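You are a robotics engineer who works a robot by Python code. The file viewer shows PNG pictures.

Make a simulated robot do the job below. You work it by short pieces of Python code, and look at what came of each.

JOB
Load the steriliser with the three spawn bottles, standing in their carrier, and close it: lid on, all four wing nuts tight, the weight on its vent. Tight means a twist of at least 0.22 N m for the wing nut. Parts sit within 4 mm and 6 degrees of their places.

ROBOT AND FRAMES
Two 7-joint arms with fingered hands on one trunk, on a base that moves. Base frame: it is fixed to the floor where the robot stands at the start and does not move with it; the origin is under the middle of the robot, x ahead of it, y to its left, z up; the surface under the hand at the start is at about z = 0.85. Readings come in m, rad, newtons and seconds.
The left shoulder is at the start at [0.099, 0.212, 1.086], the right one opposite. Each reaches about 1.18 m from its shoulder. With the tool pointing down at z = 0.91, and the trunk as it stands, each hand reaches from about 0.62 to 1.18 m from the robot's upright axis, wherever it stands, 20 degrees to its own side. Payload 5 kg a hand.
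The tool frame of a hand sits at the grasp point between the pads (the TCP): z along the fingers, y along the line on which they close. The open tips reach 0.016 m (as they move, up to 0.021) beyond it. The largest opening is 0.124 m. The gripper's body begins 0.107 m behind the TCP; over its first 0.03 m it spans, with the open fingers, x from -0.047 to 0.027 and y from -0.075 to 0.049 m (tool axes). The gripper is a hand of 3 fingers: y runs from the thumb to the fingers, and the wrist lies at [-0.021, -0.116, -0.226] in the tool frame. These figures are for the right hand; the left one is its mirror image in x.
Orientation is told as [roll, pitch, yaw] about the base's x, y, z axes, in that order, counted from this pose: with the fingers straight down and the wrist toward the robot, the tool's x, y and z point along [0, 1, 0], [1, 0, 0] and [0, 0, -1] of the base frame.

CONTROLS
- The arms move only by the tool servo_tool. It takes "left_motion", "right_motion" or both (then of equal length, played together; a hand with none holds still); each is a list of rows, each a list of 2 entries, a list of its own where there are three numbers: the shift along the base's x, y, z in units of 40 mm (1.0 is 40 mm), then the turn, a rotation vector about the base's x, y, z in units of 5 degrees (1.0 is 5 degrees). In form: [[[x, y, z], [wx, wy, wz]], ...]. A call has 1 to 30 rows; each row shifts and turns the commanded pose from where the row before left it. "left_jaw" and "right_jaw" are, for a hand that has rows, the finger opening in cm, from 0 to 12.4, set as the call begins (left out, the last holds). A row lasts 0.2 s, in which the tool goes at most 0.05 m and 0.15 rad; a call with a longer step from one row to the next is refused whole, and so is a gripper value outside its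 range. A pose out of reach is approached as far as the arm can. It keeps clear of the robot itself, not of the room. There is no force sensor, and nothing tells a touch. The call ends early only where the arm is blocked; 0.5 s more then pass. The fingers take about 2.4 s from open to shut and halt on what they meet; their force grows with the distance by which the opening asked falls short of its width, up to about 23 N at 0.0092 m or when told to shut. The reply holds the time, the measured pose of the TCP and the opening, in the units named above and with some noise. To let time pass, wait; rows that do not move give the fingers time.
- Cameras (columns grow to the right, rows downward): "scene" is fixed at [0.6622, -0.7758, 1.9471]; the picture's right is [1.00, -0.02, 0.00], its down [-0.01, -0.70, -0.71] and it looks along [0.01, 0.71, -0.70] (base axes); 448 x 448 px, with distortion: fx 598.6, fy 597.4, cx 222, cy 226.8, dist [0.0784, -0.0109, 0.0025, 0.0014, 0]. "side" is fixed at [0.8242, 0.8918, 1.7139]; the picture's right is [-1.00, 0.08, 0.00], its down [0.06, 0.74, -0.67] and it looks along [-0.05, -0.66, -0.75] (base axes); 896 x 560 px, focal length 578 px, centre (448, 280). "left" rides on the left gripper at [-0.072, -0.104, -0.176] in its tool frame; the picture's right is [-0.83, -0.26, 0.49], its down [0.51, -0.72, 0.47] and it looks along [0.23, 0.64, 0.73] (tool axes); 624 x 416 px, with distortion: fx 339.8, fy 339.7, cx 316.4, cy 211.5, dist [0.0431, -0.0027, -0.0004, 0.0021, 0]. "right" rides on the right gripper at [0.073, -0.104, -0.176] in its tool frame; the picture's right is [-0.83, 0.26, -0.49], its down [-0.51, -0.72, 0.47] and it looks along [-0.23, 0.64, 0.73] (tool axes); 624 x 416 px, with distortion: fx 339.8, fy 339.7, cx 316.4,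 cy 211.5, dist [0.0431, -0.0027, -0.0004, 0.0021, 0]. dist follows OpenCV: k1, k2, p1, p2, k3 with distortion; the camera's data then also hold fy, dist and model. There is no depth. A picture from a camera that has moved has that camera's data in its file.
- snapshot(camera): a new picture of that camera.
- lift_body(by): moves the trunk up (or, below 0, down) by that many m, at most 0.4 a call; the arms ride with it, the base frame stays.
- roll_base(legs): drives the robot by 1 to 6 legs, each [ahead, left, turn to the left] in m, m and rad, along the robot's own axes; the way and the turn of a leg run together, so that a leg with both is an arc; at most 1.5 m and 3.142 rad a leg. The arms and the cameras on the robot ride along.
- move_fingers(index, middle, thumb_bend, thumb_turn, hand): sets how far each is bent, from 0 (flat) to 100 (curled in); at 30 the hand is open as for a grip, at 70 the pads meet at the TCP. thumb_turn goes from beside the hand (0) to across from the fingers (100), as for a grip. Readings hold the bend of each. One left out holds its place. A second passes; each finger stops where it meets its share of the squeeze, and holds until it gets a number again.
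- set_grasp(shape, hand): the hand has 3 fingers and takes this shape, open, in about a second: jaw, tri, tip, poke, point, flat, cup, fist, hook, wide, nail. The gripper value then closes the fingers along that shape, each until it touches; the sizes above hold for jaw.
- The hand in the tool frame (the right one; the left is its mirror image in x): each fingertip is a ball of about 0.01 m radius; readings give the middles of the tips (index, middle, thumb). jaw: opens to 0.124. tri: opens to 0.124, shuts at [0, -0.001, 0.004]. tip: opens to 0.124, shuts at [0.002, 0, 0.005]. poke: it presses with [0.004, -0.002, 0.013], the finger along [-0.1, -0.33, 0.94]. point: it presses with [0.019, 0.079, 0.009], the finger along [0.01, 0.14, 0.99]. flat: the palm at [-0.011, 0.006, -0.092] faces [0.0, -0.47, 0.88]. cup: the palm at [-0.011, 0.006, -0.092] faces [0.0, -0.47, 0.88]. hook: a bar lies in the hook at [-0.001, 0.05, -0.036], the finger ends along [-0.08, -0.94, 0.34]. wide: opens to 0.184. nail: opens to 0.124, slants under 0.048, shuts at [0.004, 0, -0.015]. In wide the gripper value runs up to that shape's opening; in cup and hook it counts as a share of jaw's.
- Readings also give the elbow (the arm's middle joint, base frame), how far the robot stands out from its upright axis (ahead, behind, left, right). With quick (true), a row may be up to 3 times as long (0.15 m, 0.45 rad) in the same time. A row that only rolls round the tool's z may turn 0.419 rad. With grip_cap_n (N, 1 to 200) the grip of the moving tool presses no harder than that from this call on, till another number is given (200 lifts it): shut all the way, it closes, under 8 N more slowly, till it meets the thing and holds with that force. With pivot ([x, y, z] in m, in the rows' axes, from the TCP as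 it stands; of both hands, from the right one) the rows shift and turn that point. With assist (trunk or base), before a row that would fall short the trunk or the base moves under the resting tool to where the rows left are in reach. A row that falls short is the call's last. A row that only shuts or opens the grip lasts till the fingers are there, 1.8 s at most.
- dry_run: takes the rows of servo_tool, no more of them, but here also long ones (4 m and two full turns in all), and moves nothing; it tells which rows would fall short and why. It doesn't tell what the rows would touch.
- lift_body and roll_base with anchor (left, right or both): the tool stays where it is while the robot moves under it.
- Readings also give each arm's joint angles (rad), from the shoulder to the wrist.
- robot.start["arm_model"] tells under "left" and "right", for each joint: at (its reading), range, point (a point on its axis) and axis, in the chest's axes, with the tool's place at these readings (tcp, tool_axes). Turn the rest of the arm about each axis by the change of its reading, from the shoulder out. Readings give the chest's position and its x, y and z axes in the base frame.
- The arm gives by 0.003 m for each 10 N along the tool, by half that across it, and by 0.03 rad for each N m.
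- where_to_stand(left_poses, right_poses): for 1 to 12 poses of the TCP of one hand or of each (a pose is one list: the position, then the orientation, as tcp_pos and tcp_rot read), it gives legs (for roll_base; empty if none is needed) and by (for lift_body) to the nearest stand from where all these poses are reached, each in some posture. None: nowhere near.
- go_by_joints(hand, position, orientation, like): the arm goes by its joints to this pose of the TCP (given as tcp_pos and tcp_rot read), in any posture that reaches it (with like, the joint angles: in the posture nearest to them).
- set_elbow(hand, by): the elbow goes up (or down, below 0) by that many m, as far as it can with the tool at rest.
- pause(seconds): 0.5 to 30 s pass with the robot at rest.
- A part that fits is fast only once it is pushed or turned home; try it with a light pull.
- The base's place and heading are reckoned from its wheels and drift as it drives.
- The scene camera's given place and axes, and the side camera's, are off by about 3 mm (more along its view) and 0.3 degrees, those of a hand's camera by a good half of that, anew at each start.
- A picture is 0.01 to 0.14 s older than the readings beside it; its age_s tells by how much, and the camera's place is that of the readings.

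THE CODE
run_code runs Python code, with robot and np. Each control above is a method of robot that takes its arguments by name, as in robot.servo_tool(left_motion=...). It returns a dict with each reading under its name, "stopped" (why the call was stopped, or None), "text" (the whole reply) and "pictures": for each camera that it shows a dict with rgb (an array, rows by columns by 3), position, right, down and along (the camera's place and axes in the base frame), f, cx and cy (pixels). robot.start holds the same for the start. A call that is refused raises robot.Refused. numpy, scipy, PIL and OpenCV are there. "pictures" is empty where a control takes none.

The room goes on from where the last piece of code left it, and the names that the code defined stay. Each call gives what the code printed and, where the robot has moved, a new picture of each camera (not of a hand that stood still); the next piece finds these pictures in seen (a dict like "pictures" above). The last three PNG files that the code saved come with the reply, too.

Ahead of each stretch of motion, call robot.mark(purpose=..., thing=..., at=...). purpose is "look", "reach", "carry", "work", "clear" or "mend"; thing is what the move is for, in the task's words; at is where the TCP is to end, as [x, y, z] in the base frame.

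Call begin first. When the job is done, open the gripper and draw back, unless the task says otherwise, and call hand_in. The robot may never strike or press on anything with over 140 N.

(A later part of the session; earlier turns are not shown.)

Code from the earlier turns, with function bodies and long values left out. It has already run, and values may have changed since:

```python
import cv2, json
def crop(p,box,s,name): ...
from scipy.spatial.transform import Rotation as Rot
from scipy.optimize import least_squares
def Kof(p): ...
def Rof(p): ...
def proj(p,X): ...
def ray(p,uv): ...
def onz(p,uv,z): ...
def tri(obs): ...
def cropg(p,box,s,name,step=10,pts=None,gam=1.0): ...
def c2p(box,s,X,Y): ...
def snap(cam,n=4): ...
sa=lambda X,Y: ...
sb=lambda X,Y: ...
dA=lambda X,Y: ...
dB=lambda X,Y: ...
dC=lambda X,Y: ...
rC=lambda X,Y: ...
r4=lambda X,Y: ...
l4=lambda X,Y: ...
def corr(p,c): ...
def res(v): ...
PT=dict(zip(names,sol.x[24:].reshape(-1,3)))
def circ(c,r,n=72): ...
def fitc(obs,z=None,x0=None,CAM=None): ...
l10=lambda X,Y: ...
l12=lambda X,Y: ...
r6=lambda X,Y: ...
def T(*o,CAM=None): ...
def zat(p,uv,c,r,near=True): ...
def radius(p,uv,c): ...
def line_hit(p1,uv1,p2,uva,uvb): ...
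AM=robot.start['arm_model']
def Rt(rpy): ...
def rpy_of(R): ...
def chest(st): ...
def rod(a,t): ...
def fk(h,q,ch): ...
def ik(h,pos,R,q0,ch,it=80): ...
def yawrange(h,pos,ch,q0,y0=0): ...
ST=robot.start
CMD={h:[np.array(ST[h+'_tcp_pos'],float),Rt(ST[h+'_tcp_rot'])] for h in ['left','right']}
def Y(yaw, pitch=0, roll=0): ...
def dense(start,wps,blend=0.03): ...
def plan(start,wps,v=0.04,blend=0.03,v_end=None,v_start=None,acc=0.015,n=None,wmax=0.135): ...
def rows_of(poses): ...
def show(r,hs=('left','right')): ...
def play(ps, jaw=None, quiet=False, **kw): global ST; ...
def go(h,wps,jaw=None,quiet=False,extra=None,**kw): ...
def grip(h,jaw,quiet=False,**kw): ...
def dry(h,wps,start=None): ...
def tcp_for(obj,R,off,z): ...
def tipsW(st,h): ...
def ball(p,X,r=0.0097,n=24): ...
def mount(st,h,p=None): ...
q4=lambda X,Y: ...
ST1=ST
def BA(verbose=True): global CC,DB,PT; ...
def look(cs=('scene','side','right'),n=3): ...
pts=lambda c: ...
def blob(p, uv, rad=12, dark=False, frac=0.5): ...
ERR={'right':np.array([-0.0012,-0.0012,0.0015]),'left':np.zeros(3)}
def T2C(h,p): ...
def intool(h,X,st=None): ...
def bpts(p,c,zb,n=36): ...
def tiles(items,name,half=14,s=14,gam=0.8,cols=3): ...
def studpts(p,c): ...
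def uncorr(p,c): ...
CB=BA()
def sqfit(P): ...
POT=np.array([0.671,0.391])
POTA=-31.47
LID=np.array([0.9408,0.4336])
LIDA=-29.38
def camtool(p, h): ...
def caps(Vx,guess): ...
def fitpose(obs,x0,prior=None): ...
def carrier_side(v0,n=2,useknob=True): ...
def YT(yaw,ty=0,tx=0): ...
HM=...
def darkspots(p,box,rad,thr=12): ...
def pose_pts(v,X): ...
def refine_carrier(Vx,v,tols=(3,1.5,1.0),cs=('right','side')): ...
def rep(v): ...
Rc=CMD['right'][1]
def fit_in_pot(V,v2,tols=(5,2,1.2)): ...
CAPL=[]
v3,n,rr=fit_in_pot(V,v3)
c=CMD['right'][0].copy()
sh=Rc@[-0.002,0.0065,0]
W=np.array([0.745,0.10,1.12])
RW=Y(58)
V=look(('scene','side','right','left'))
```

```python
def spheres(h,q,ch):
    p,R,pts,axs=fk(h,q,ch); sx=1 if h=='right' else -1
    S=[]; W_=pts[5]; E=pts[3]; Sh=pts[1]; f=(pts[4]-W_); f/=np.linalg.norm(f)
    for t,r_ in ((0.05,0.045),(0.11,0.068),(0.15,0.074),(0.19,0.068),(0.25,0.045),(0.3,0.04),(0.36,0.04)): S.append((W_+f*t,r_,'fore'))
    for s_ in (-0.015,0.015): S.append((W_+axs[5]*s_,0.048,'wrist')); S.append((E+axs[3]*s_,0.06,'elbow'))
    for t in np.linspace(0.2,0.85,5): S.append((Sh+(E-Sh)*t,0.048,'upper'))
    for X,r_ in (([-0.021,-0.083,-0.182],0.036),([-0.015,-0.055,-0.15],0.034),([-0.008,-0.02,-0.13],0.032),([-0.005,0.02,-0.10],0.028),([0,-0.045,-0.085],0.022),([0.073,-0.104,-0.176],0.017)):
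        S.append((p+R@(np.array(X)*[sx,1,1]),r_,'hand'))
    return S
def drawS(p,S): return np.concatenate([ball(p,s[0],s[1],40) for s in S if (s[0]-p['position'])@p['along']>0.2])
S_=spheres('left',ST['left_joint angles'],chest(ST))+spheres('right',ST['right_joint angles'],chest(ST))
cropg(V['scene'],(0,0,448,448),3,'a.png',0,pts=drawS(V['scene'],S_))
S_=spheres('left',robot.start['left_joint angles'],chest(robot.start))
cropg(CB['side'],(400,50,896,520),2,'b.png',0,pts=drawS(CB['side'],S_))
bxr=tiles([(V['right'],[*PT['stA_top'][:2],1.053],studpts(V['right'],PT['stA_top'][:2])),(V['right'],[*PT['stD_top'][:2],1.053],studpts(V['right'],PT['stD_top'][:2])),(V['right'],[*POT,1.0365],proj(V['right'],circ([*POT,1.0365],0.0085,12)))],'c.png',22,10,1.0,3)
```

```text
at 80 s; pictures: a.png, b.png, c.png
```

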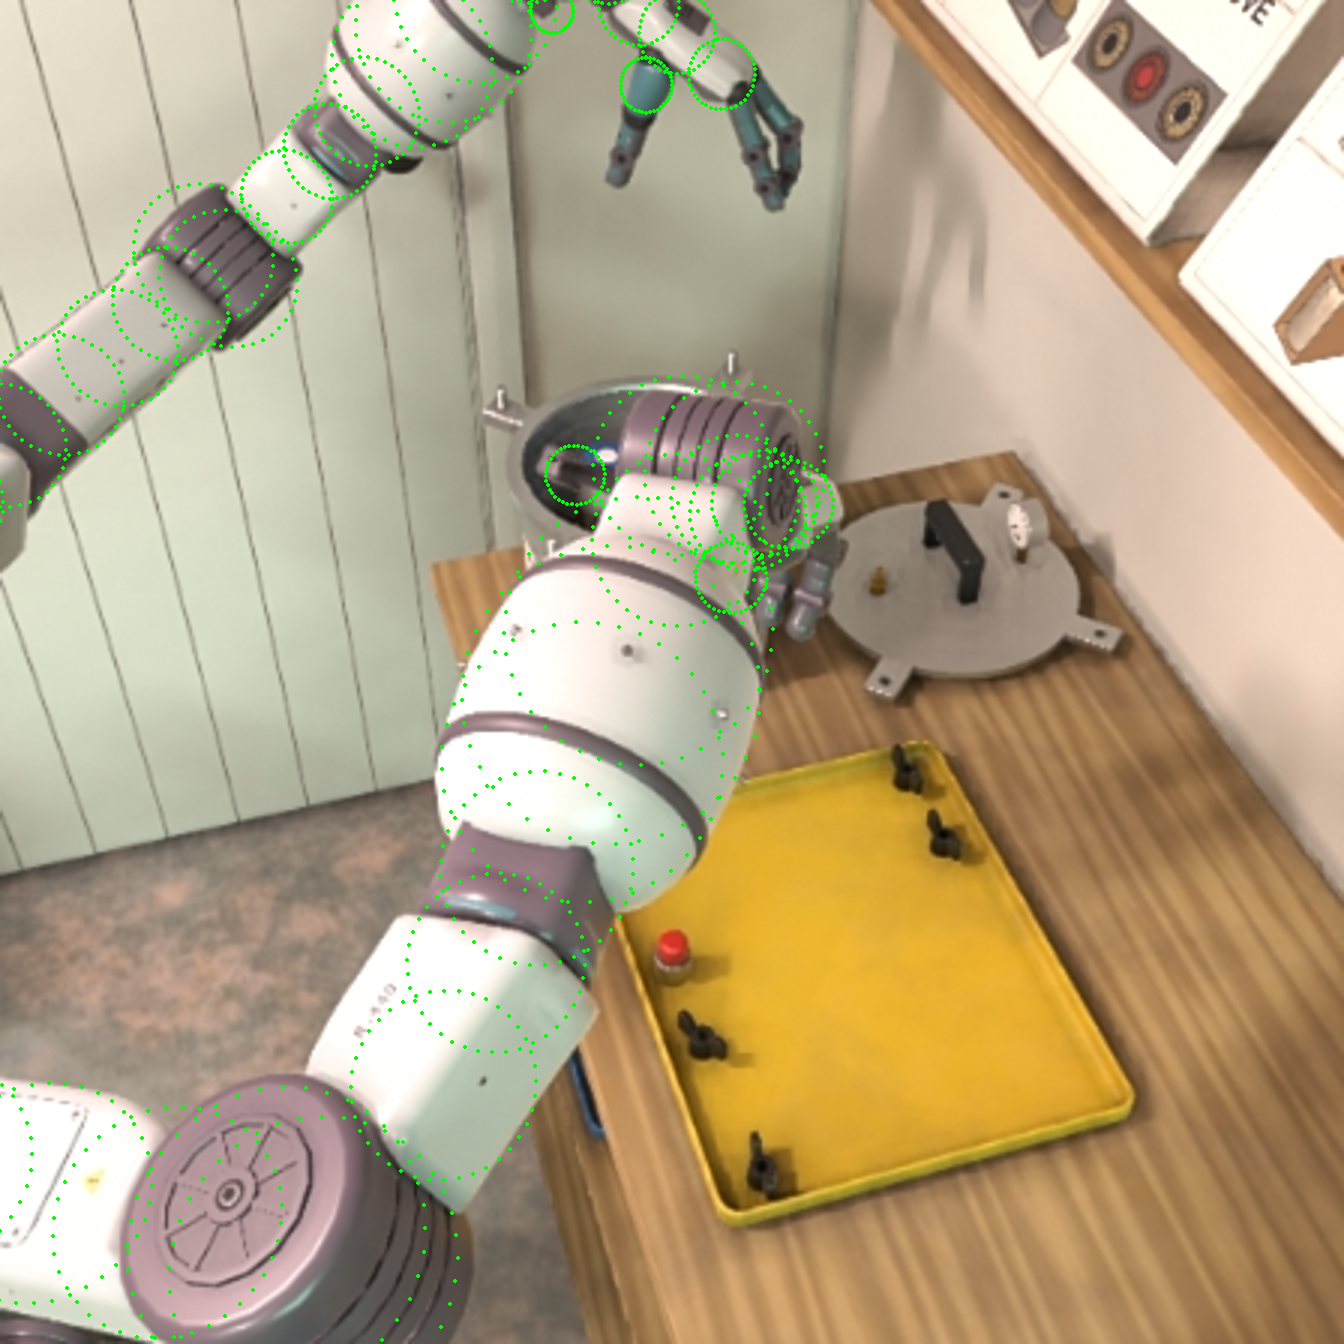

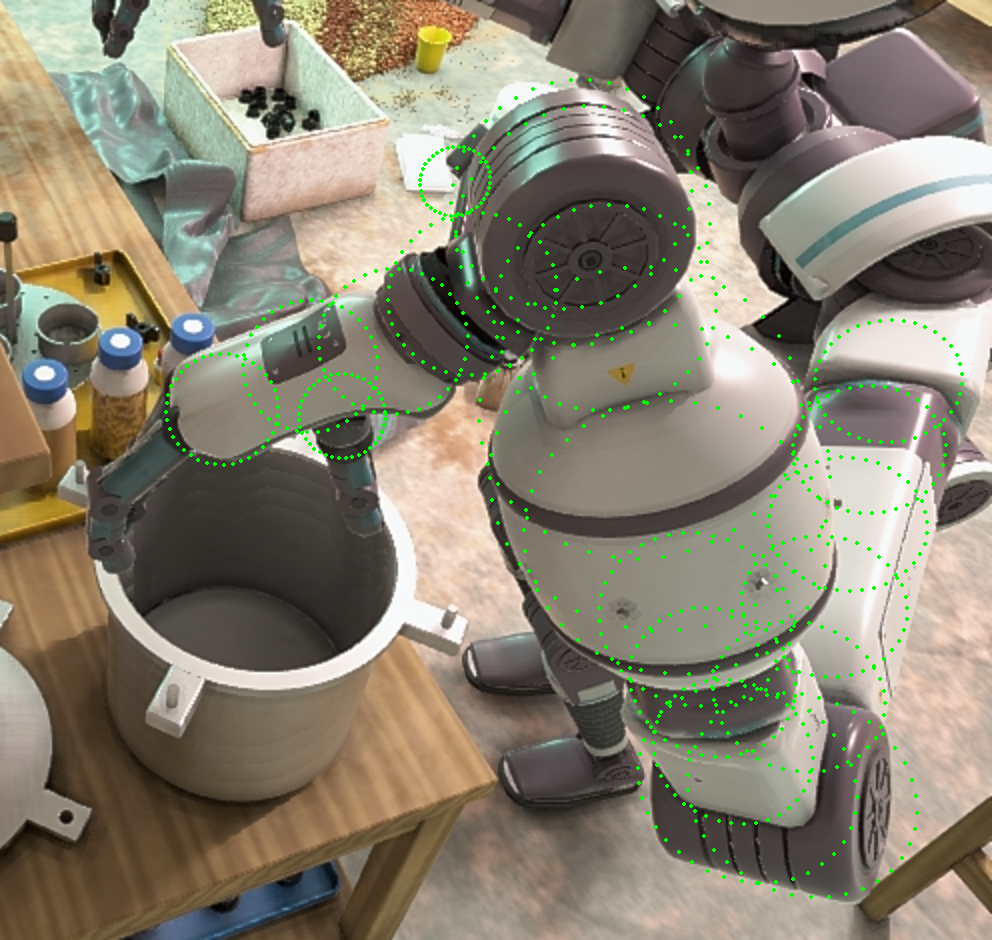

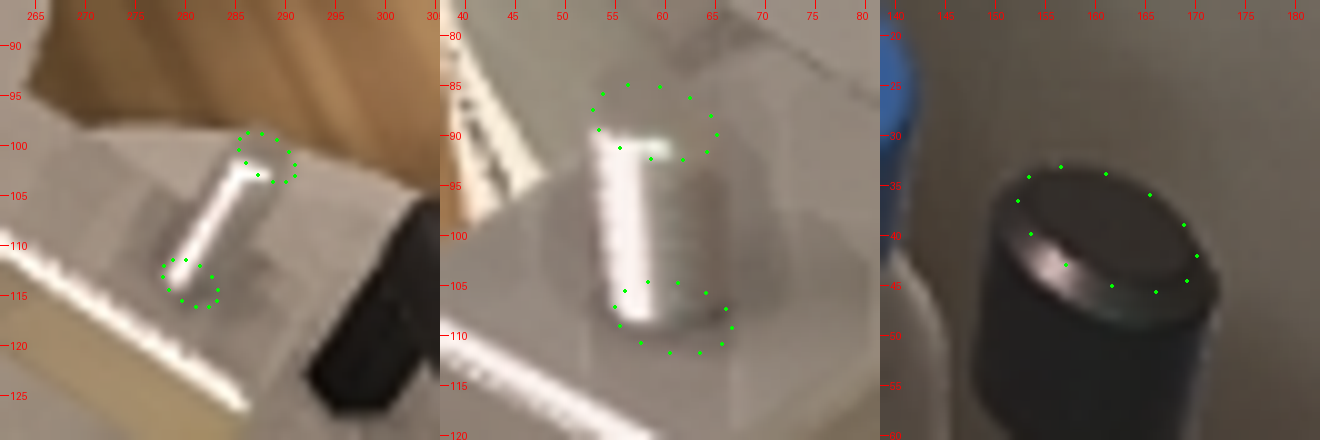

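```python
cropg(V['scene'],(280,0,448,190),6,'a.png',10)
cropg(V['side'],(290,0,450,320),4,'b.png',10)
```

```text
at 80 s; pictures: a.png, b.png
```

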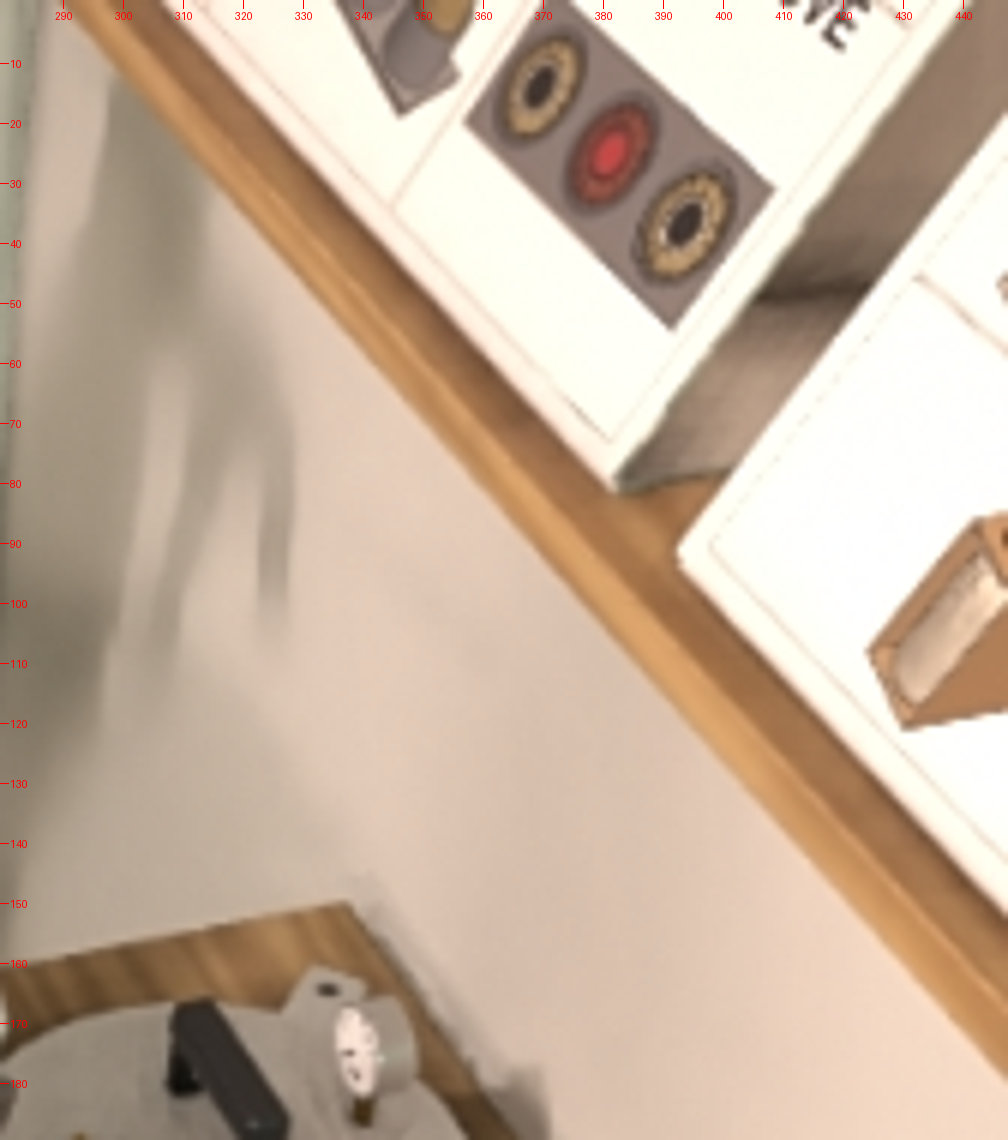

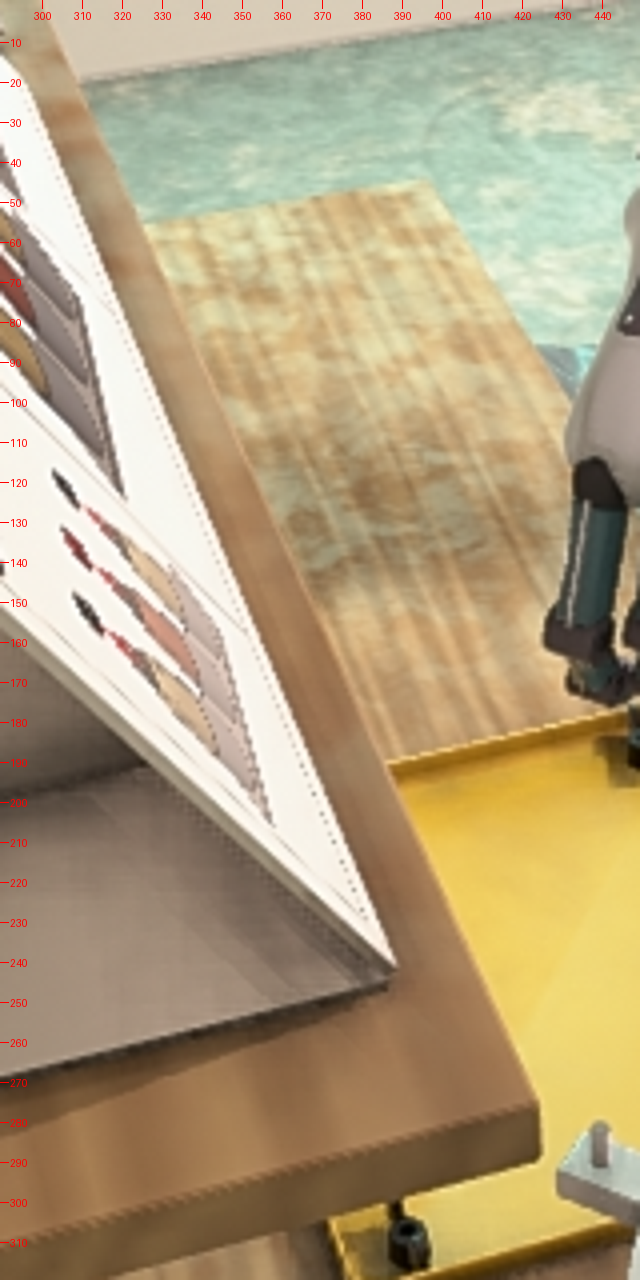

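```python
sc_=lambda X,Y:c2p((280,0),6,X,Y); sd_=lambda X,Y:c2p((290,0),4,X,Y)
top=[line_hit(V['side'],sd_(*u),V['scene'],sc_(150,62),sc_(1000,1000)) for u in [(539,1103),(388,768),(147,228),(78,80)]]
print(np.array(top))
lowz=line_hit(V['side'],sd_(541,1158),V['scene'],sc_(130,80),sc_(1000,1072)); print(lowz)
SH0=top[0]; dS=(top[2]-top[0])[:2]; dS/=np.linalg.norm(dS); uS=np.array([-dS[1],dS[0]]); print(dS,uS)
def d_box(X,c,u,half):
    d=np.array(X)-c; l=np.array([d[:2]@u,d[:2]@np.array([-u[1],u[0]]),d[2]]); q=np.abs(l)-half
    return np.linalg.norm(np.maximum(q,0))+min(q.max(),0)
def d_cyl(X,c,r,z0,z1):
    a=np.hypot(*(np.array(X[:2])-c))-r; b=max(z0-X[2],X[2]-z1); return np.hypot(max(a,0),max(b,0))+min(max(a,b),0)
def d_shelf(X): return min(d_box(X,np.r_[SH0[:2]+dS*0.7+uS*0.12,SH0[2]-0.009],uS,np.array([0.12,0.7,0.009])),d_box(X,np.r_[SH0[:2]+dS*0.7+uS*0.135,SH0[2]+0.1],uS,np.array([0.12,0.68,0.1])))
def d_pot(X,lid=False):
    d=[d_cyl(X,POT,0.108,0.85,1.045),d_cyl(X,POT,0.117,1.035,1.051 if lid else 1.045)]
    for a in np.radians(POTA+90*np.arange(4)):
        u=np.array([np.cos(a),np.sin(a)]); d.append(d_box(X,np.r_[POT+u*0.135,1.038 if not lid else 1.041],u,np.array([0.021,0.0135,0.0065 if not lid else 0.0095]))); d.append(d_cyl(X,POT+u*0.142,0.004 if not lid else 0.021,1.04,1.064 if not lid else 1.08))
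    if lid:
        a=np.radians(POTA+45); u=np.array([np.cos(a),np.sin(a)])
        d+= [d_box(X,np.r_[POT,1.08],u,np.array([0.01,0.045,0.033])),d_box(X,np.r_[POT+u*0.07,1.09],u,np.array([0.011,0.021,0.037])),d_cyl(X,POT-u*0.068,0.014,1.05,1.105)]
    return min(d)
def clear(h,q,ch,lid=False):
    S=spheres(h,q,ch)
    a=min((d_pot(s[0],lid)-s[1],s[2]) for s in S); b=min((d_shelf(s[0])-s[1],s[2]) for s in S)
    return round(a[0],3),a[1],round(b[0],3),b[1]
def lidpts(c,ang,z):
    P=[[*(c+0.1164*np.array([np.cos(t),np.sin(t)])),zz] for t in np.linspace(0,2*np.pi,72) for zz in (z-0.005,z)]
    P+=[[*(c+0.101*np.array([np.cos(t),np.sin(t)])),z-0.0154] for t in np.linspace(0,2*np.pi,72)]
    for a in np.radians(ang+90*np.arange(4)):
        u=np.array([np.cos(a),np.sin(a)]); n=np.array([-u[1],u[0]])
        P+=[[*(c+u*r_+n*s_),zz] for r_ in (0.125,0.14,0.155) for s_ in (-.013,0,.013) for zz in (z-0.005,z)]
    return np.array(P)
def ik_elbow(h,pos,R,q0,ch,ez):
    rg=np.array(AM[h]['range'])
    def f(q):
        p,Rc_,pts,_=fk(h,q,ch); return np.r_[pos-p,0.3*Rot.from_matrix(R@Rc_.T).as_rotvec(),0.05*(pts[3][2]-ez)]
    s=least_squares(f,np.clip(q0,rg[:,0]+1e-3,rg[:,1]-1e-3),bounds=(rg[:,0],rg[:,1])); return s.x,np.linalg.norm(s.fun[:6])
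ch=chest(ST); print(ch[0],ST['left_elbow'])
yawL=LIDA+45
for ez in (1.1,1.15,1.2,1.25,1.3):
    q,e_=ik_elbow('left',np.array([0.9408,0.43,0.921]),Y(yawL),ST['left_joint angles'],ch,ez); print(ez,np.round(q,2),round(e_,4),fk('left',q,ch)[2][3],clear('left',q,ch))
for back,z in ((0,1.05),(0.01,1.08),(0.02,1.10),(0.025,1.11),(0.025,1.125),(0.025,1.14),(0.04,1.14),(0.03,1.125)):
    c=LID-uS*back; q,e_=ik_elbow('left',np.r_[c-[0,0.004],z],Y(yawL),q,ch,1.25)
    print(back,z,clear('left',q,ch),'lid-pot',round(min(d_pot(X) for X in lidpts(c,LIDA,z-0.0556)),3))
```

```text
[[0.8197 0.5857 1.3763]
 [0.8487 0.4825 1.3769]
 [0.9179 0.234  1.3788]
 [0.9461 0.1352 1.3788]]
[0.8198 0.5885 1.3631]
[ 0.2688 -0.9632] [0.9632 0.2688]
[ 0.0817 -0.0002  1.1001] [0.2865, 0.6528, 1.0649]
1.1 [ 2.23  0.93 -1.49  1.37  1.13 -1.19  0.78] 0.0 [0.4112 0.5746 1.1   ] (np.float64(0.012), 'fore', np.float64(0.16), 'wrist')
1.15 [ 2.42  0.92 -1.8   1.37  1.25 -1.08  0.83] 0.0 [0.4078 0.5725 1.15  ] (np.float64(0.029), 'fore', np.float64(0.16), 'wrist')
1.2 [ 2.6   0.88 -2.09  1.37  1.38 -0.95  0.87] 0.0 [0.4072 0.5609 1.2   ] (np.float64(0.042), 'fore', np.float64(0.159), 'wrist')
1.25 [ 2.75  0.8  -2.37  1.37  1.52 -0.82  0.89] 0.0 [0.4096 0.5384 1.25  ] (np.float64(0.051), 'wrist', np.float64(0.154), 'fore')
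1.3 [ 2.84  0.72 -2.57  1.37  1.65 -0.71  0.88] 0.0 [0.4139 0.5132 1.2865] (np.float64(0.051), 'wrist', np.float64(0.146), 'fore')
0 1.05 (np.float64(0.121), 'hand', np.float64(0.036), 'wrist') lid-pot 0.049
0.01 1.08 (np.float64(0.135), 'hand', np.float64(0.016), 'wrist') lid-pot 0.032
0.02 1.1 (np.float64(0.145), 'hand', np.float64(0.012), 'wrist') lid-pot 0.02
0.025 1.11 (np.float64(0.151), 'hand', np.float64(0.013), 'wrist') lid-pot 0.016
0.025 1.125 (np.float64(0.164), 'hand', np.float64(0.01), 'wrist') lid-pot 0.024
0.025 1.14 (np.float64(0.178), 'hand', np.float64(0.011), 'wrist') lid-pot 0.036
0.04 1.14 (np.float64(0.172), 'hand', np.float64(0.024), 'hand') lid-pot 0.027
0.03 1.125 (np.float64(0.162), 'hand', np.float64(0.015), 'wrist') lid-pot 0.022
at 80 s; pictures: none, as the robot has not moved
```

```python
def simq(h,poses,q0,ch):
    q=np.array(q0,float); out=[]
    for p,R in poses:
        q,ok=ik(h,p,R,q,ch); out.append((q.copy(),ok))
    return out
# check the predictor on an earlier move
pz=plan((np.array(robot.start['right_tcp_pos']),Y(0)),[([0.815,0.145,1.08],Y(-10)),([0.815,0.145,1.024],Y(-10))])
print(simq('right',pz,robot.start['right_joint angles'],chest(robot.start))[-1],ST1['right_joint angles'])
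def fingerS(h,p,R,w):
    sx=1 if h=='right' else -1; y=w/2+0.0105; S=[]
    for x in (0.008,-0.016):
        for X in ([x,y,0.005],[x,y+0.017,-0.009],[x,y+0.026,-0.026],[x,y*0.8+0.041,-0.044]): S.append((p+R@(np.array(X)*[sx,1,1]),0.012,'finger'))
    for X in ([0,-y,0.003],[0,-y*0.8-0.014,-0.017],[0,-y*0.55-0.028,-0.045]): S.append((p+R@np.array(X),0.013,'thumb'))
    return S
def check(h,poses,q0,w=0.03,lid=False,ch=None,verbose=True):
    ch=ch or chest(ST); qs=simq(h,poses,q0,ch); worst=[(9,''),(9,'')]
    for i,((p,R),(q,ok)) in enumerate(zip(poses,qs)):
        S=spheres(h,q,ch)+(fingerS(h,p,R,w) if w is not None else [])
        worst[0]=min(worst[0],min((round(d_pot(s[0],lid)-s[1],3),s[2]+str(i)) for s in S)); worst[1]=min(worst[1],min((round(d_shelf(s[0])-s[1],3),s[2]+str(i)) for s in S))
    if verbose: print('ok',all(o for _,o in qs),'pot',worst[0],'shelf',worst[1],'end q',np.round(qs[-1][0],2),'elbow',fk(h,qs[-1][0],ch)[2][3],'rows',len(poses)-1)
    return qs[-1][0]
RL=Y(yawL,pitch=-2.5); print(RL[:,2],RL@[0.021,-0.116,-0.226])
uL=np.array([np.cos(np.radians(yawL)),np.sin(np.radians(yawL)),0])
gl=np.r_[LID,0.9235]-uL*0.0008
wl=[([0.885,0.555,1.07],Y(5)),(gl+[0,0,0.085],RL),(gl+[0,0,0.035],RL)]
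pl=plan(CMD['left'],wl,blend=0.035)
for dz in (0,0.1,0.15,0.2):
    q0,_=ik_elbow('left',CMD['left'][0],CMD['left'][1],ST['left_joint angles'],chest(ST),1.065+dz)
    q1=check('left',pl+[(gl,RL)],q0,0.06)
```

```text
(array([ 2.2345,  0.17  , -1.2623,  1.5258,  0.9241, -1.8018,  1.3523]), True) [2.395, 0.204, -1.457, 1.525, 1.107, -1.665, 1.431]
[ 0.042   0.0117 -0.999 ] [-0.1268 -0.0136  0.2207]
ok True pot (np.float64(-0.051), 'fore14') shelf (np.float64(0.039), 'wrist6') end q [ 1.77  0.81 -0.73  1.41  0.76 -1.44  0.59] elbow [0.4252 0.5408 0.9676] rows 14
ok True pot (np.float64(0.035), 'fore14') shelf (np.float64(0.037), 'wrist6') end q [ 2.53  0.93 -1.96  1.41  1.26 -0.99  0.89] elbow [0.3993 0.5742 1.1763] rows 14
ok True pot (np.float64(0.045), 'fore14') shelf (np.float64(0.037), 'wrist6') end q [ 2.65  0.89 -2.17  1.41  1.35 -0.9   0.92] elbow [0.3998 0.5631 1.2124] rows 14
ok True pot (np.float64(0.045), 'fore14') shelf (np.float64(0.037), 'wrist6') end q [ 2.65  0.89 -2.17  1.41  1.35 -0.9   0.92] elbow [0.3998 0.5631 1.2124] rows 14
at 80 s; pictures: none, as the robot has not moved
```

```python
robot.mark(purpose='reach',thing='lid',at=gl.tolist())
r=robot.set_elbow(hand='left',by=0.14); ST=r; show(r,['left'])
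print(np.array(ST['left_tcp_pos'])-CMD['left'][0])
ERR['left']=np.array([-0.0004,-0.001,0.0])
gl=T2C('left',np.r_[LID,0.9235]-uL*0.0008)
wl=[([0.885,0.555,1.07],Y(5)),(gl+[0,0,0.085],RL),(gl+[0,0,0.05],RL)]
pl=plan(CMD['left'],wl,blend=0.035)
q1=check('left',pl,ST['left_joint angles'],0.06)
assert ST['left_elbow'][2]>1.14
r=play({'left':pl},{'left':2.9})
print(clear('left',ST['left_joint angles'],chest(ST)))
check('left',plan(CMD['left'],[(gl,RL)]),ST['left_joint angles'])
V=look(('scene','side','right','left'))
```

```text
t 83.5 stopped None
left [0.7194, 0.6798, 1.1298] [ -0.11  -0.06 -14.95] w 0.1238 err mm [-0.6 -0.2 -0.2] q [2.852, 1.344, -1.787, 1.297, 1.787, -1.393, -0.29] elb [0.2198, 0.6702, 1.1663]
   tips [[-0.0082, 0.0708, 0.0042], [0.0164, 0.0719, 0.0046], [-0.0001, -0.0717, 0.0025]] [30.0, 30.0, 30.0, 97.0]
[-0.0006 -0.0002 -0.0002]
ok True pot (np.float64(0.072), 'thumb6') shelf (np.float64(0.036), 'wrist7') end q [ 2.61  0.92 -1.99  1.39  1.33 -1.03  0.84] elbow [0.3967 0.5702 1.2006] rows 13
t 86.5 stopped None
left [0.9413, 0.4337, 0.9734] [ 0.11 -2.75 15.81] w 0.0297 err mm [ 0.7 -1.1 -0.2] q [2.457, 0.942, -1.73, 1.391, 1.227, -1.133, 0.81] elb [0.4, 0.5768, 1.1573]
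   tips [[-0.0088, 0.0237, 0.0057], [0.0154, 0.0242, 0.0053], [-0.0002, -0.0253, 0.0026]] [61.0, 61.0, 61.0, 100.0]
(np.float64(0.062), 'fore', np.float64(0.117), 'wrist')
ok True pot (np.float64(0.024), 'fore4') shelf (np.float64(0.115), 'wrist0') end q [ 2.4   0.95 -1.75  1.41  1.19 -1.08  0.85] elbow [0.4005 0.5805 1.138 ] rows 4
at 87 s; pictures: scene, left, side
```

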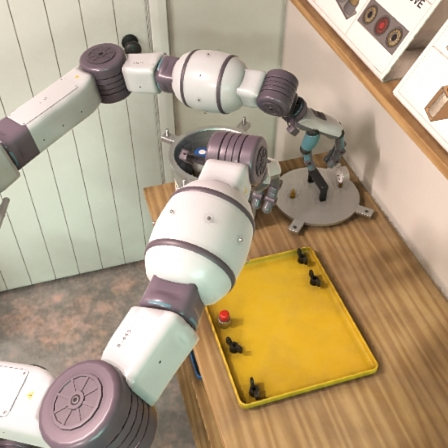

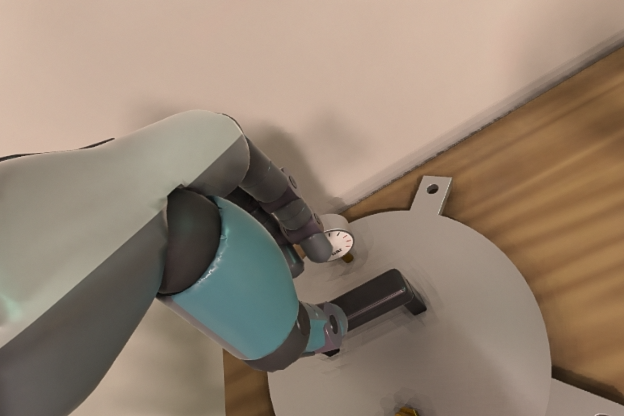

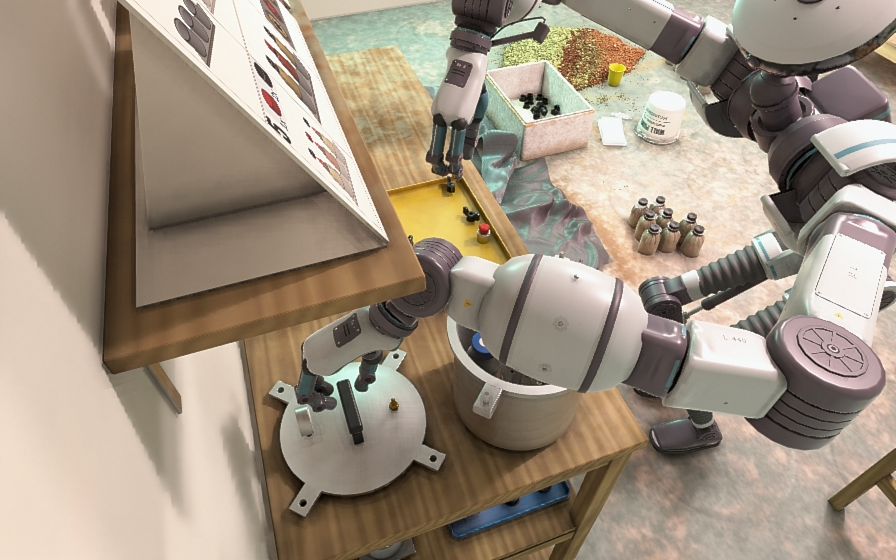

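```python
def lidframe(c,ang,z,tilt=(0,0)): return np.r_[c,z,Rot.from_matrix(Rot.from_rotvec([*tilt,0]).as_matrix()@Rot.from_euler('z',ang+45,degrees=True).as_matrix()).as_rotvec()]
# lid frame: origin at the top face's middle, x toward the gauge
LH=np.array([[0.142*np.cos(a),0.142*np.sin(a),0] for a in np.radians([-45,45,135,225])])
def barpts(hw=0.009,hl=0.043,z0=0.049,z1=0.0615):
    P=[]
    for z in (z0,z1):
        for t in np.linspace(-1,1,9): P+=[[-hw,t*hl,z],[hw,t*hl,z]]
        for t in np.linspace(-1,1,3): P+=[[t*hw,-hl,z]]
    return np.array(P)
vl=lidframe(LID,LIDA,0.8654)
cropg(V['left'],(290,160,470,370),6,'a.png',10,gam=0.6,pts=np.r_[proj(V['left'],pose_pts(vl,barpts())),proj(V['left'],pose_pts(vl,LH))])
cropg(V['side'],(285,340,415,460),9,'b.png',10,gam=0.6,pts=np.r_[proj(V['side'],pose_pts(vl,barpts())),proj(V['side'],tipsW(ST,'left')+DB['left'])])
print([intool('left',x) for x in pose_pts(vl,[[0,0,0.0615]])])
```

```text
[array([ 0.0003, -0.0025,  0.0463])]
at 87 s; pictures: a.png, b.png
```

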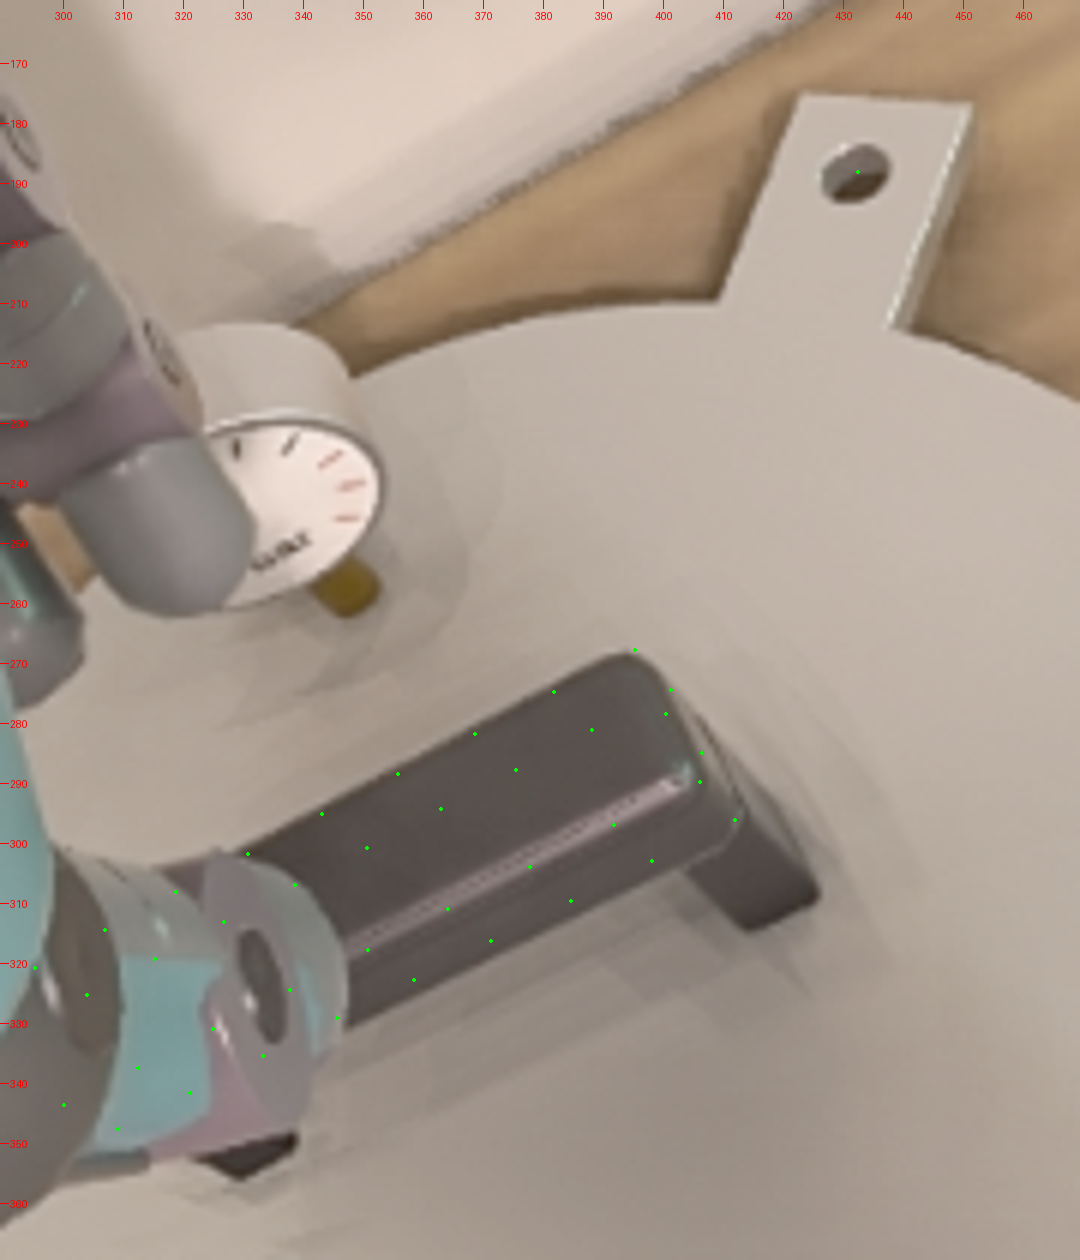

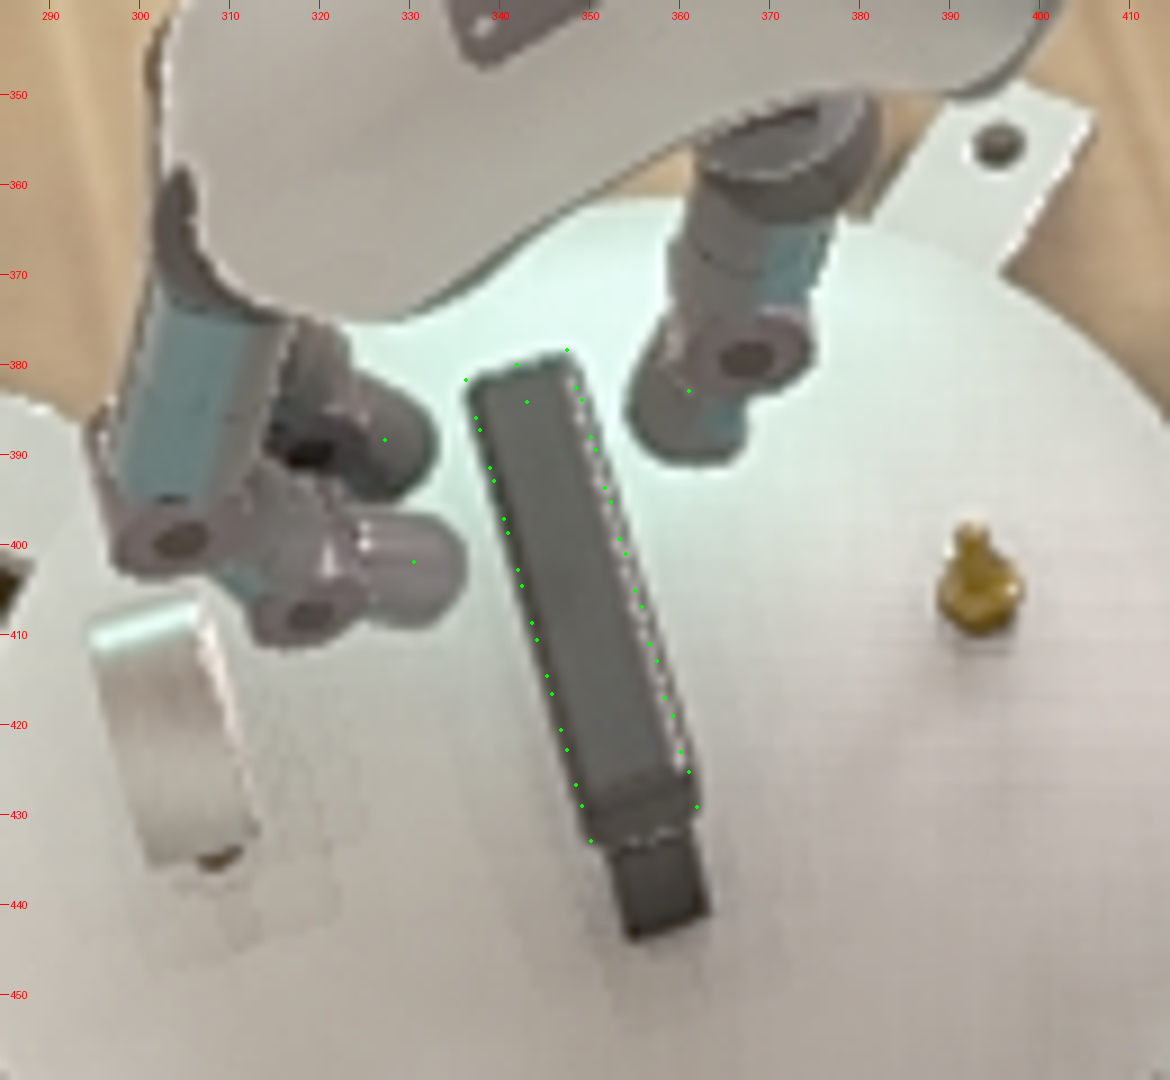

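```python
gl=gl+[-0.0003,0.0002,-0.001]
r=go('left',[(gl,RL)],v=0.018)
assert not r['stopped']
r=grip('left',1.1,grip_cap_n=200)
V=look(('side','left'))
def lidfit(Vx,v0,cs,tol=4,verbose=True,extra=()):
    obs=list(extra)
    for c_,ids in cs.items():
        p=Vx[c_]
        for i in ids:
            u=proj(p,pose_pts(v0,LH[i]))[0]
            u2,rr=holec(p,u,pose_pts(v0,LH[i]))
            obs.append((p,LH[i],u2))
    return obs
def holec(p,u,X):
    rpx=0.00525*p['f']/((X-p['position'])@p['along']); R_=int(rpx*2+3)
    g=p['rgb'].astype(float).mean(2); x0,y0=int(round(u[0])),int(round(u[1])); xa,ya=max(x0-R_,0),max(y0-R_,0)
    sub=g[ya:y0+R_+1,xa:x0+R_+1]; s=8; G=cv2.resize(sub,None,fx=s,fy=s,interpolation=cv2.INTER_CUBIC)
    bg=np.percentile(sub,65); n,lab,stt,cen=cv2.connectedComponentsWithStats((G<bg*0.72).astype(np.uint8))
    best=None
    for j in range(1,n):
        x,y,w,h_,a=stt[j]
        if x==0 or y==0 or x+w==G.shape[1] or y+h_==G.shape[0] or a<0.25*np.pi*(rpx*s)**2*0.5: continue
        c_=np.array([xa+(cen[j][0]+.5)/s-.5,ya+(cen[j][1]+.5)/s-.5]); dd=np.linalg.norm(c_-u)
        if best is None or dd<best[0]: best=(dd,c_,np.sqrt(a/np.pi)/s/rpx)
    return (best[1],best[2]) if best else (None,None)
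for c_ in V:
    for i in range(4):
        X=pose_pts(vl,LH[i]); u=proj(V[c_],X)[0]
        if 8<u[0]<V[c_]['rgb'].shape[1]-8 and 8<u[1]<V[c_]['rgb'].shape[0]-8: print(c_,i,u,holec(V[c_],u,X))
```

```text
t 87.8 stopped None
left [0.9397, 0.436, 0.9219] [ 0.06 -2.75 15.7 ] w 0.0297 err mm [-0.6  1.  -0.7] q [2.386, 0.956, -1.726, 1.415, 1.176, -1.08, 0.848] elb [0.3994, 0.5826, 1.131]
   tips [[-0.0088, 0.0237, 0.0057], [0.0154, 0.0242, 0.0053], [-0.0002, -0.0253, 0.0026]] [61.0, 61.0, 61.0, 100.0]
t 89.0 stopped None
left [0.9406, 0.4361, 0.9207] [-0.11 -2.58 15.7 ] w 0.0209 err mm [ 0.3  1.1 -1.9] q [2.386, 0.956, -1.726, 1.415, 1.176, -1.08, 0.848] elb [0.3994, 0.5826, 1.131]
   tips [[-0.0086, 0.0182, 0.004], [0.0162, 0.0197, 0.0038], [-0.0001, -0.019, 0.0039]] [65.0, 65.0, 63.0, 100.0]
side 0 [280.2579 389.3553] (array([280.4762, 389.5542]), np.float64(0.9633389613647277))
side 1 [302.3081 502.4041] (array([302.5612, 502.6111]), np.float64(1.0520223618717437))
side 2 [432.4913 457.9244] (array([432.761 , 458.0667]), np.float64(1.034083576319682))
side 3 [395.3925 355.4722] (None, None)
left 0 [417.8352 154.1226] (array([417.4104, 154.4773]), np.float64(0.9367241648254272))
left 1 [237.4547 263.7676] (None, None)
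at 89 s; pictures: scene, left, side
```

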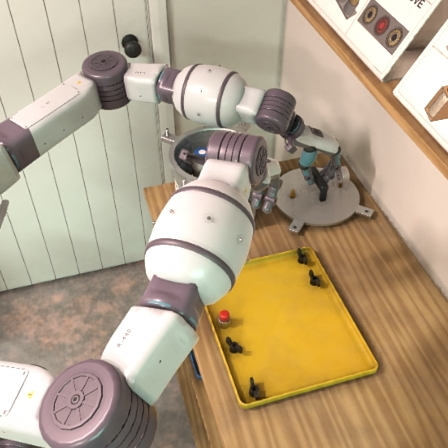

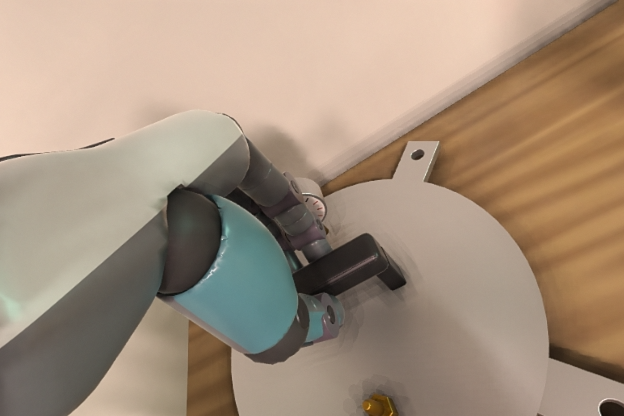

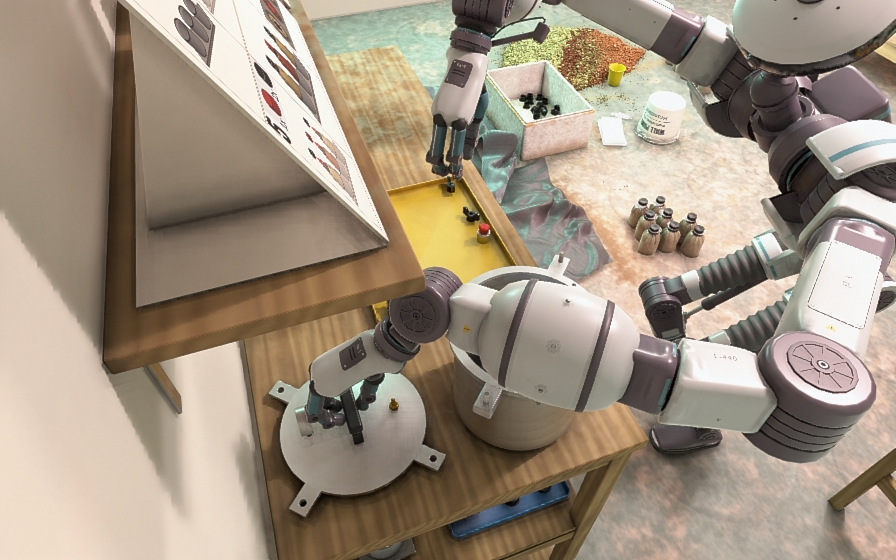

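```python
robot.mark(purpose='carry',thing='lid',at=[*POT,1.107])
r=go('left',[(gl+[0,0,0.025],RL)],v=0.008)
V=look(('side','left','scene','right'))
def lidpose(Vx,v0,cs=('side','left','right','scene'),verbose=True,extra=()):
    v=v0.copy()
    for it in range(2):
        obs=list(extra); tag=[]
        for c_ in cs:
            if c_ not in Vx: continue
            for i in range(4):
                X=pose_pts(v,LH[i]); u=proj(Vx[c_],X)[0]
                if (X-Vx[c_]['position'])@Vx[c_]['along']>0.05 and 8<u[0]<Vx[c_]['rgb'].shape[1]-8 and 8<u[1]<Vx[c_]['rgb'].shape[0]-8:
                    u2,rr=holec(Vx[c_],u,X)
                    if u2 is not None and 0.55<rr<1.3: obs.append((Vx[c_],LH[i],u2)); tag.append(c_+str(i))
        v,rr=fitpose(obs,v)
    if verbose: print(tag,rr); lrep(v)
    return v
def lrep(v):
    R=Rot.from_rotvec(v[3:]).as_matrix()
    print('lid',v[:3],'hole angle',round(np.degrees(np.arctan2(R[1,0],R[0,0]))-45,2),'lean',np.degrees(R[:2,2]),'in tool',intool('left',v[:3]))
v0=vl.copy(); v0[2]+=0.025
vl1=lidpose(V,v0)
print(camtool(snap('left',1),'left')[0]-CMD['left'][0])
```

```text
t 91.0 stopped None
left [0.9399, 0.4348, 0.9474] [-0.11 -2.58 15.7 ] w 0.0179 err mm [-0.4 -0.2 -0.2] q [2.398, 0.953, -1.705, 1.408, 1.19, -1.112, 0.829] elb [0.4, 0.5806, 1.1457]
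   tips [[-0.0075, 0.0179, 0.0052], [0.0151, 0.0189, 0.0033], [-0.0001, -0.019, 0.0039]] [65.0, 65.0, 64.0, 100.0]
['side0', 'side1', 'side2', 'left0', 'right3', 'scene0', 'scene1', 'scene3'] [-0.3 -0.  -0.2  0.4 -0.5  0.5  0.8 -0.1  0.2  0.2  0.2  0.1 -2.8 -1.3  0.2 -0.4]
lid [0.9396 0.4338 0.8893] hole angle -29.63 lean [1.7003 0.2836] in tool [-0.0004 -0.0029  0.0579]
[ 0.     -0.0002  0.0005]
at 91 s; pictures: scene, left, side
```

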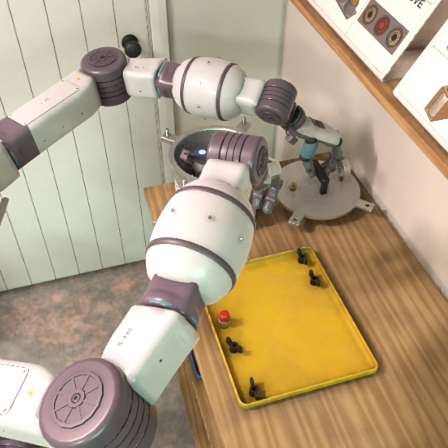

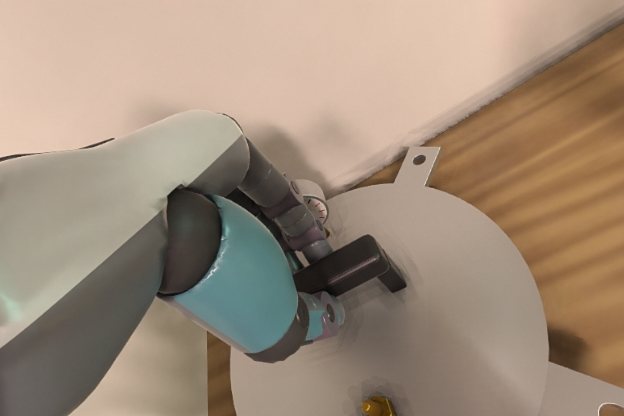

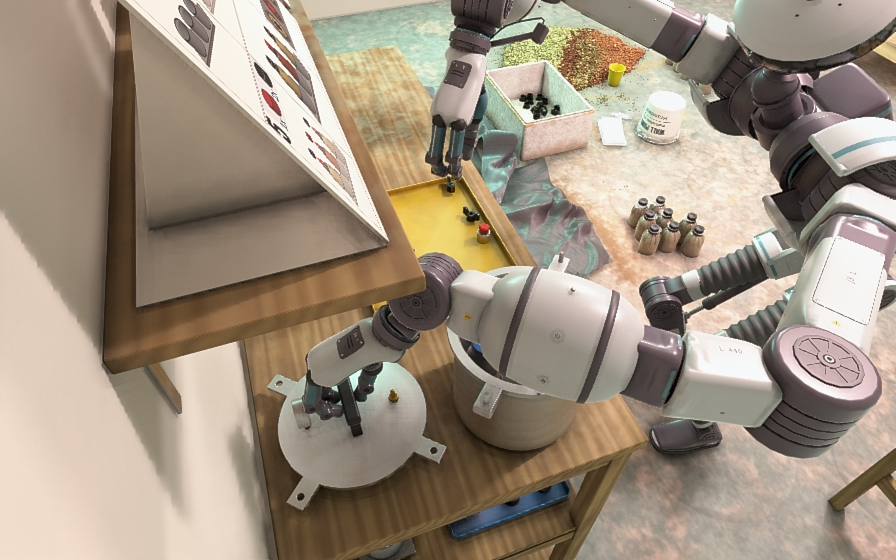

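```python
ua=holec(V['left'],proj(V['left'],pose_pts(vl1,LH[0]))[0],pose_pts(vl1,LH[0]))
r=robot.pause(seconds=1.0); ST=r; show(r,['left'])
V=look(('side','left','right'))
vl2=lidpose(V,vl1)
print(ua,holec(V['left'],proj(V['left'],pose_pts(vl1,LH[0]))[0],pose_pts(vl1,LH[0])))
```

```text
t 92.0 stopped None
left [0.94, 0.435, 0.9471] [-0.11 -2.52 15.76] w 0.0168 err mm [-0.3  0.  -0.5] q [2.398, 0.953, -1.705, 1.408, 1.19, -1.112, 0.829] elb [0.3991, 0.5809, 1.1457]
   tips [[-0.0075, 0.0179, 0.0052], [0.0152, 0.0176, 0.0047], [-0.0001, -0.019, 0.0039]] [65.0, 65.0, 65.0, 100.0]
['side0', 'side1', 'side2', 'left0', 'right3'] [-0.2 -0.   0.   0.1 -0.  -0.1  0.  -0.  -0.2 -0. ]
lid [0.9389 0.4344 0.8899] hole angle -28.79 lean [ 1.6544 -0.1599] in tool [ 0.0001 -0.0035  0.057 ]
(array([418.9786, 159.5565]), np.float64(0.9201507582791235)) (array([417.0495, 159.7278]), np.float64(0.9154168592350197))
at 92 s; pictures: scene, side
```

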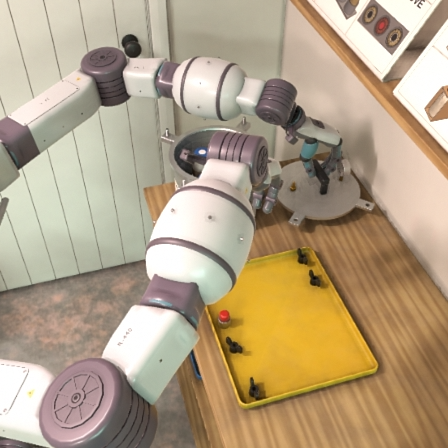

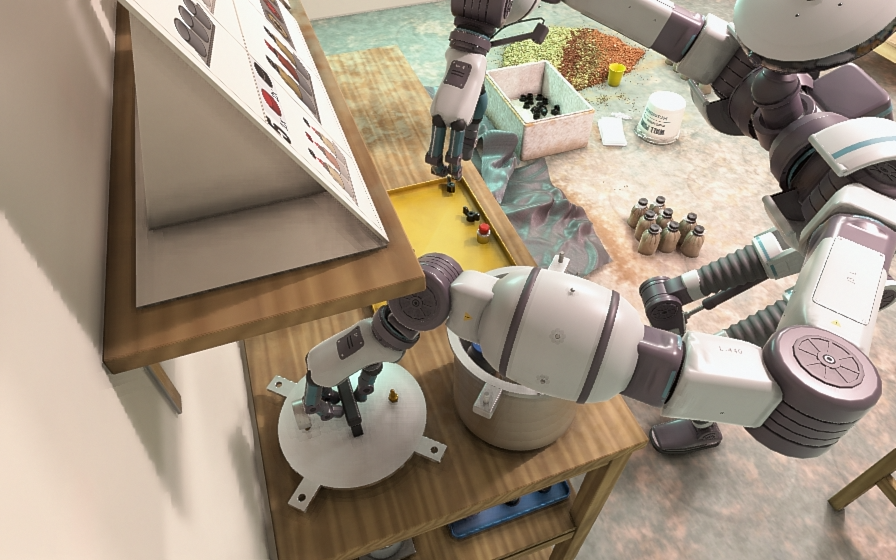

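```python
RL2=Y(yawL,pitch=-4.6); RL3=Y(yawL+(POTA+28.9),pitch=-4.6)
u3=np.r_[uS,0]; c=CMD['left'][0].copy(); c[2]=0
offl=RL3@(RL.T@(vl2[:3]-CMD['left'][0])); print(offl)
tl=np.r_[POT,0]-offl; tl[2]=0
wps=[(c+[0,0,1.04]-u3*0.003,RL2),(c+[0,0,1.11]-u3*0.016,RL2),(c+[0,0,1.152]-u3*0.032,RL2),(tl+[0,0,1.155],RL3),(tl+[0,0,1.135],RL3)]
pl=plan(CMD['left'],wps,v=0.024,blend=0.014,acc=0.005,v_start=0.004,v_end=0.003)
check('left',pl,ST['left_joint angles'],None)
print(min(min(d_pot(X) for X in lidpts((p+offl)[:2],-29.5,(p+offl)[2])) for p,R in pl[:-6]))
t=robot.dry_run(left_motion=rows_of(pl))['text'] if len(pl)<=31 else dry('left',wps); print(t)
```

```text
[ 0.0007 -0.     -0.0578]
ok True pot (np.float64(0.042), 'fore0') shelf (np.float64(0.024), 'wrist9') end q [ 2.75  1.29 -1.58  2.06  1.34 -1.55  0.95] elbow [0.2414 0.6623 1.1742] rows 24
0.015966119640414167
every row is in reach
left fingertips at the last pose, as now bent (base frame): [[0.69, 0.387, 1.131], [0.684, 0.41, 1.131], [0.652, 0.386, 1.13]]
at 92 s; pictures: scene, side
```

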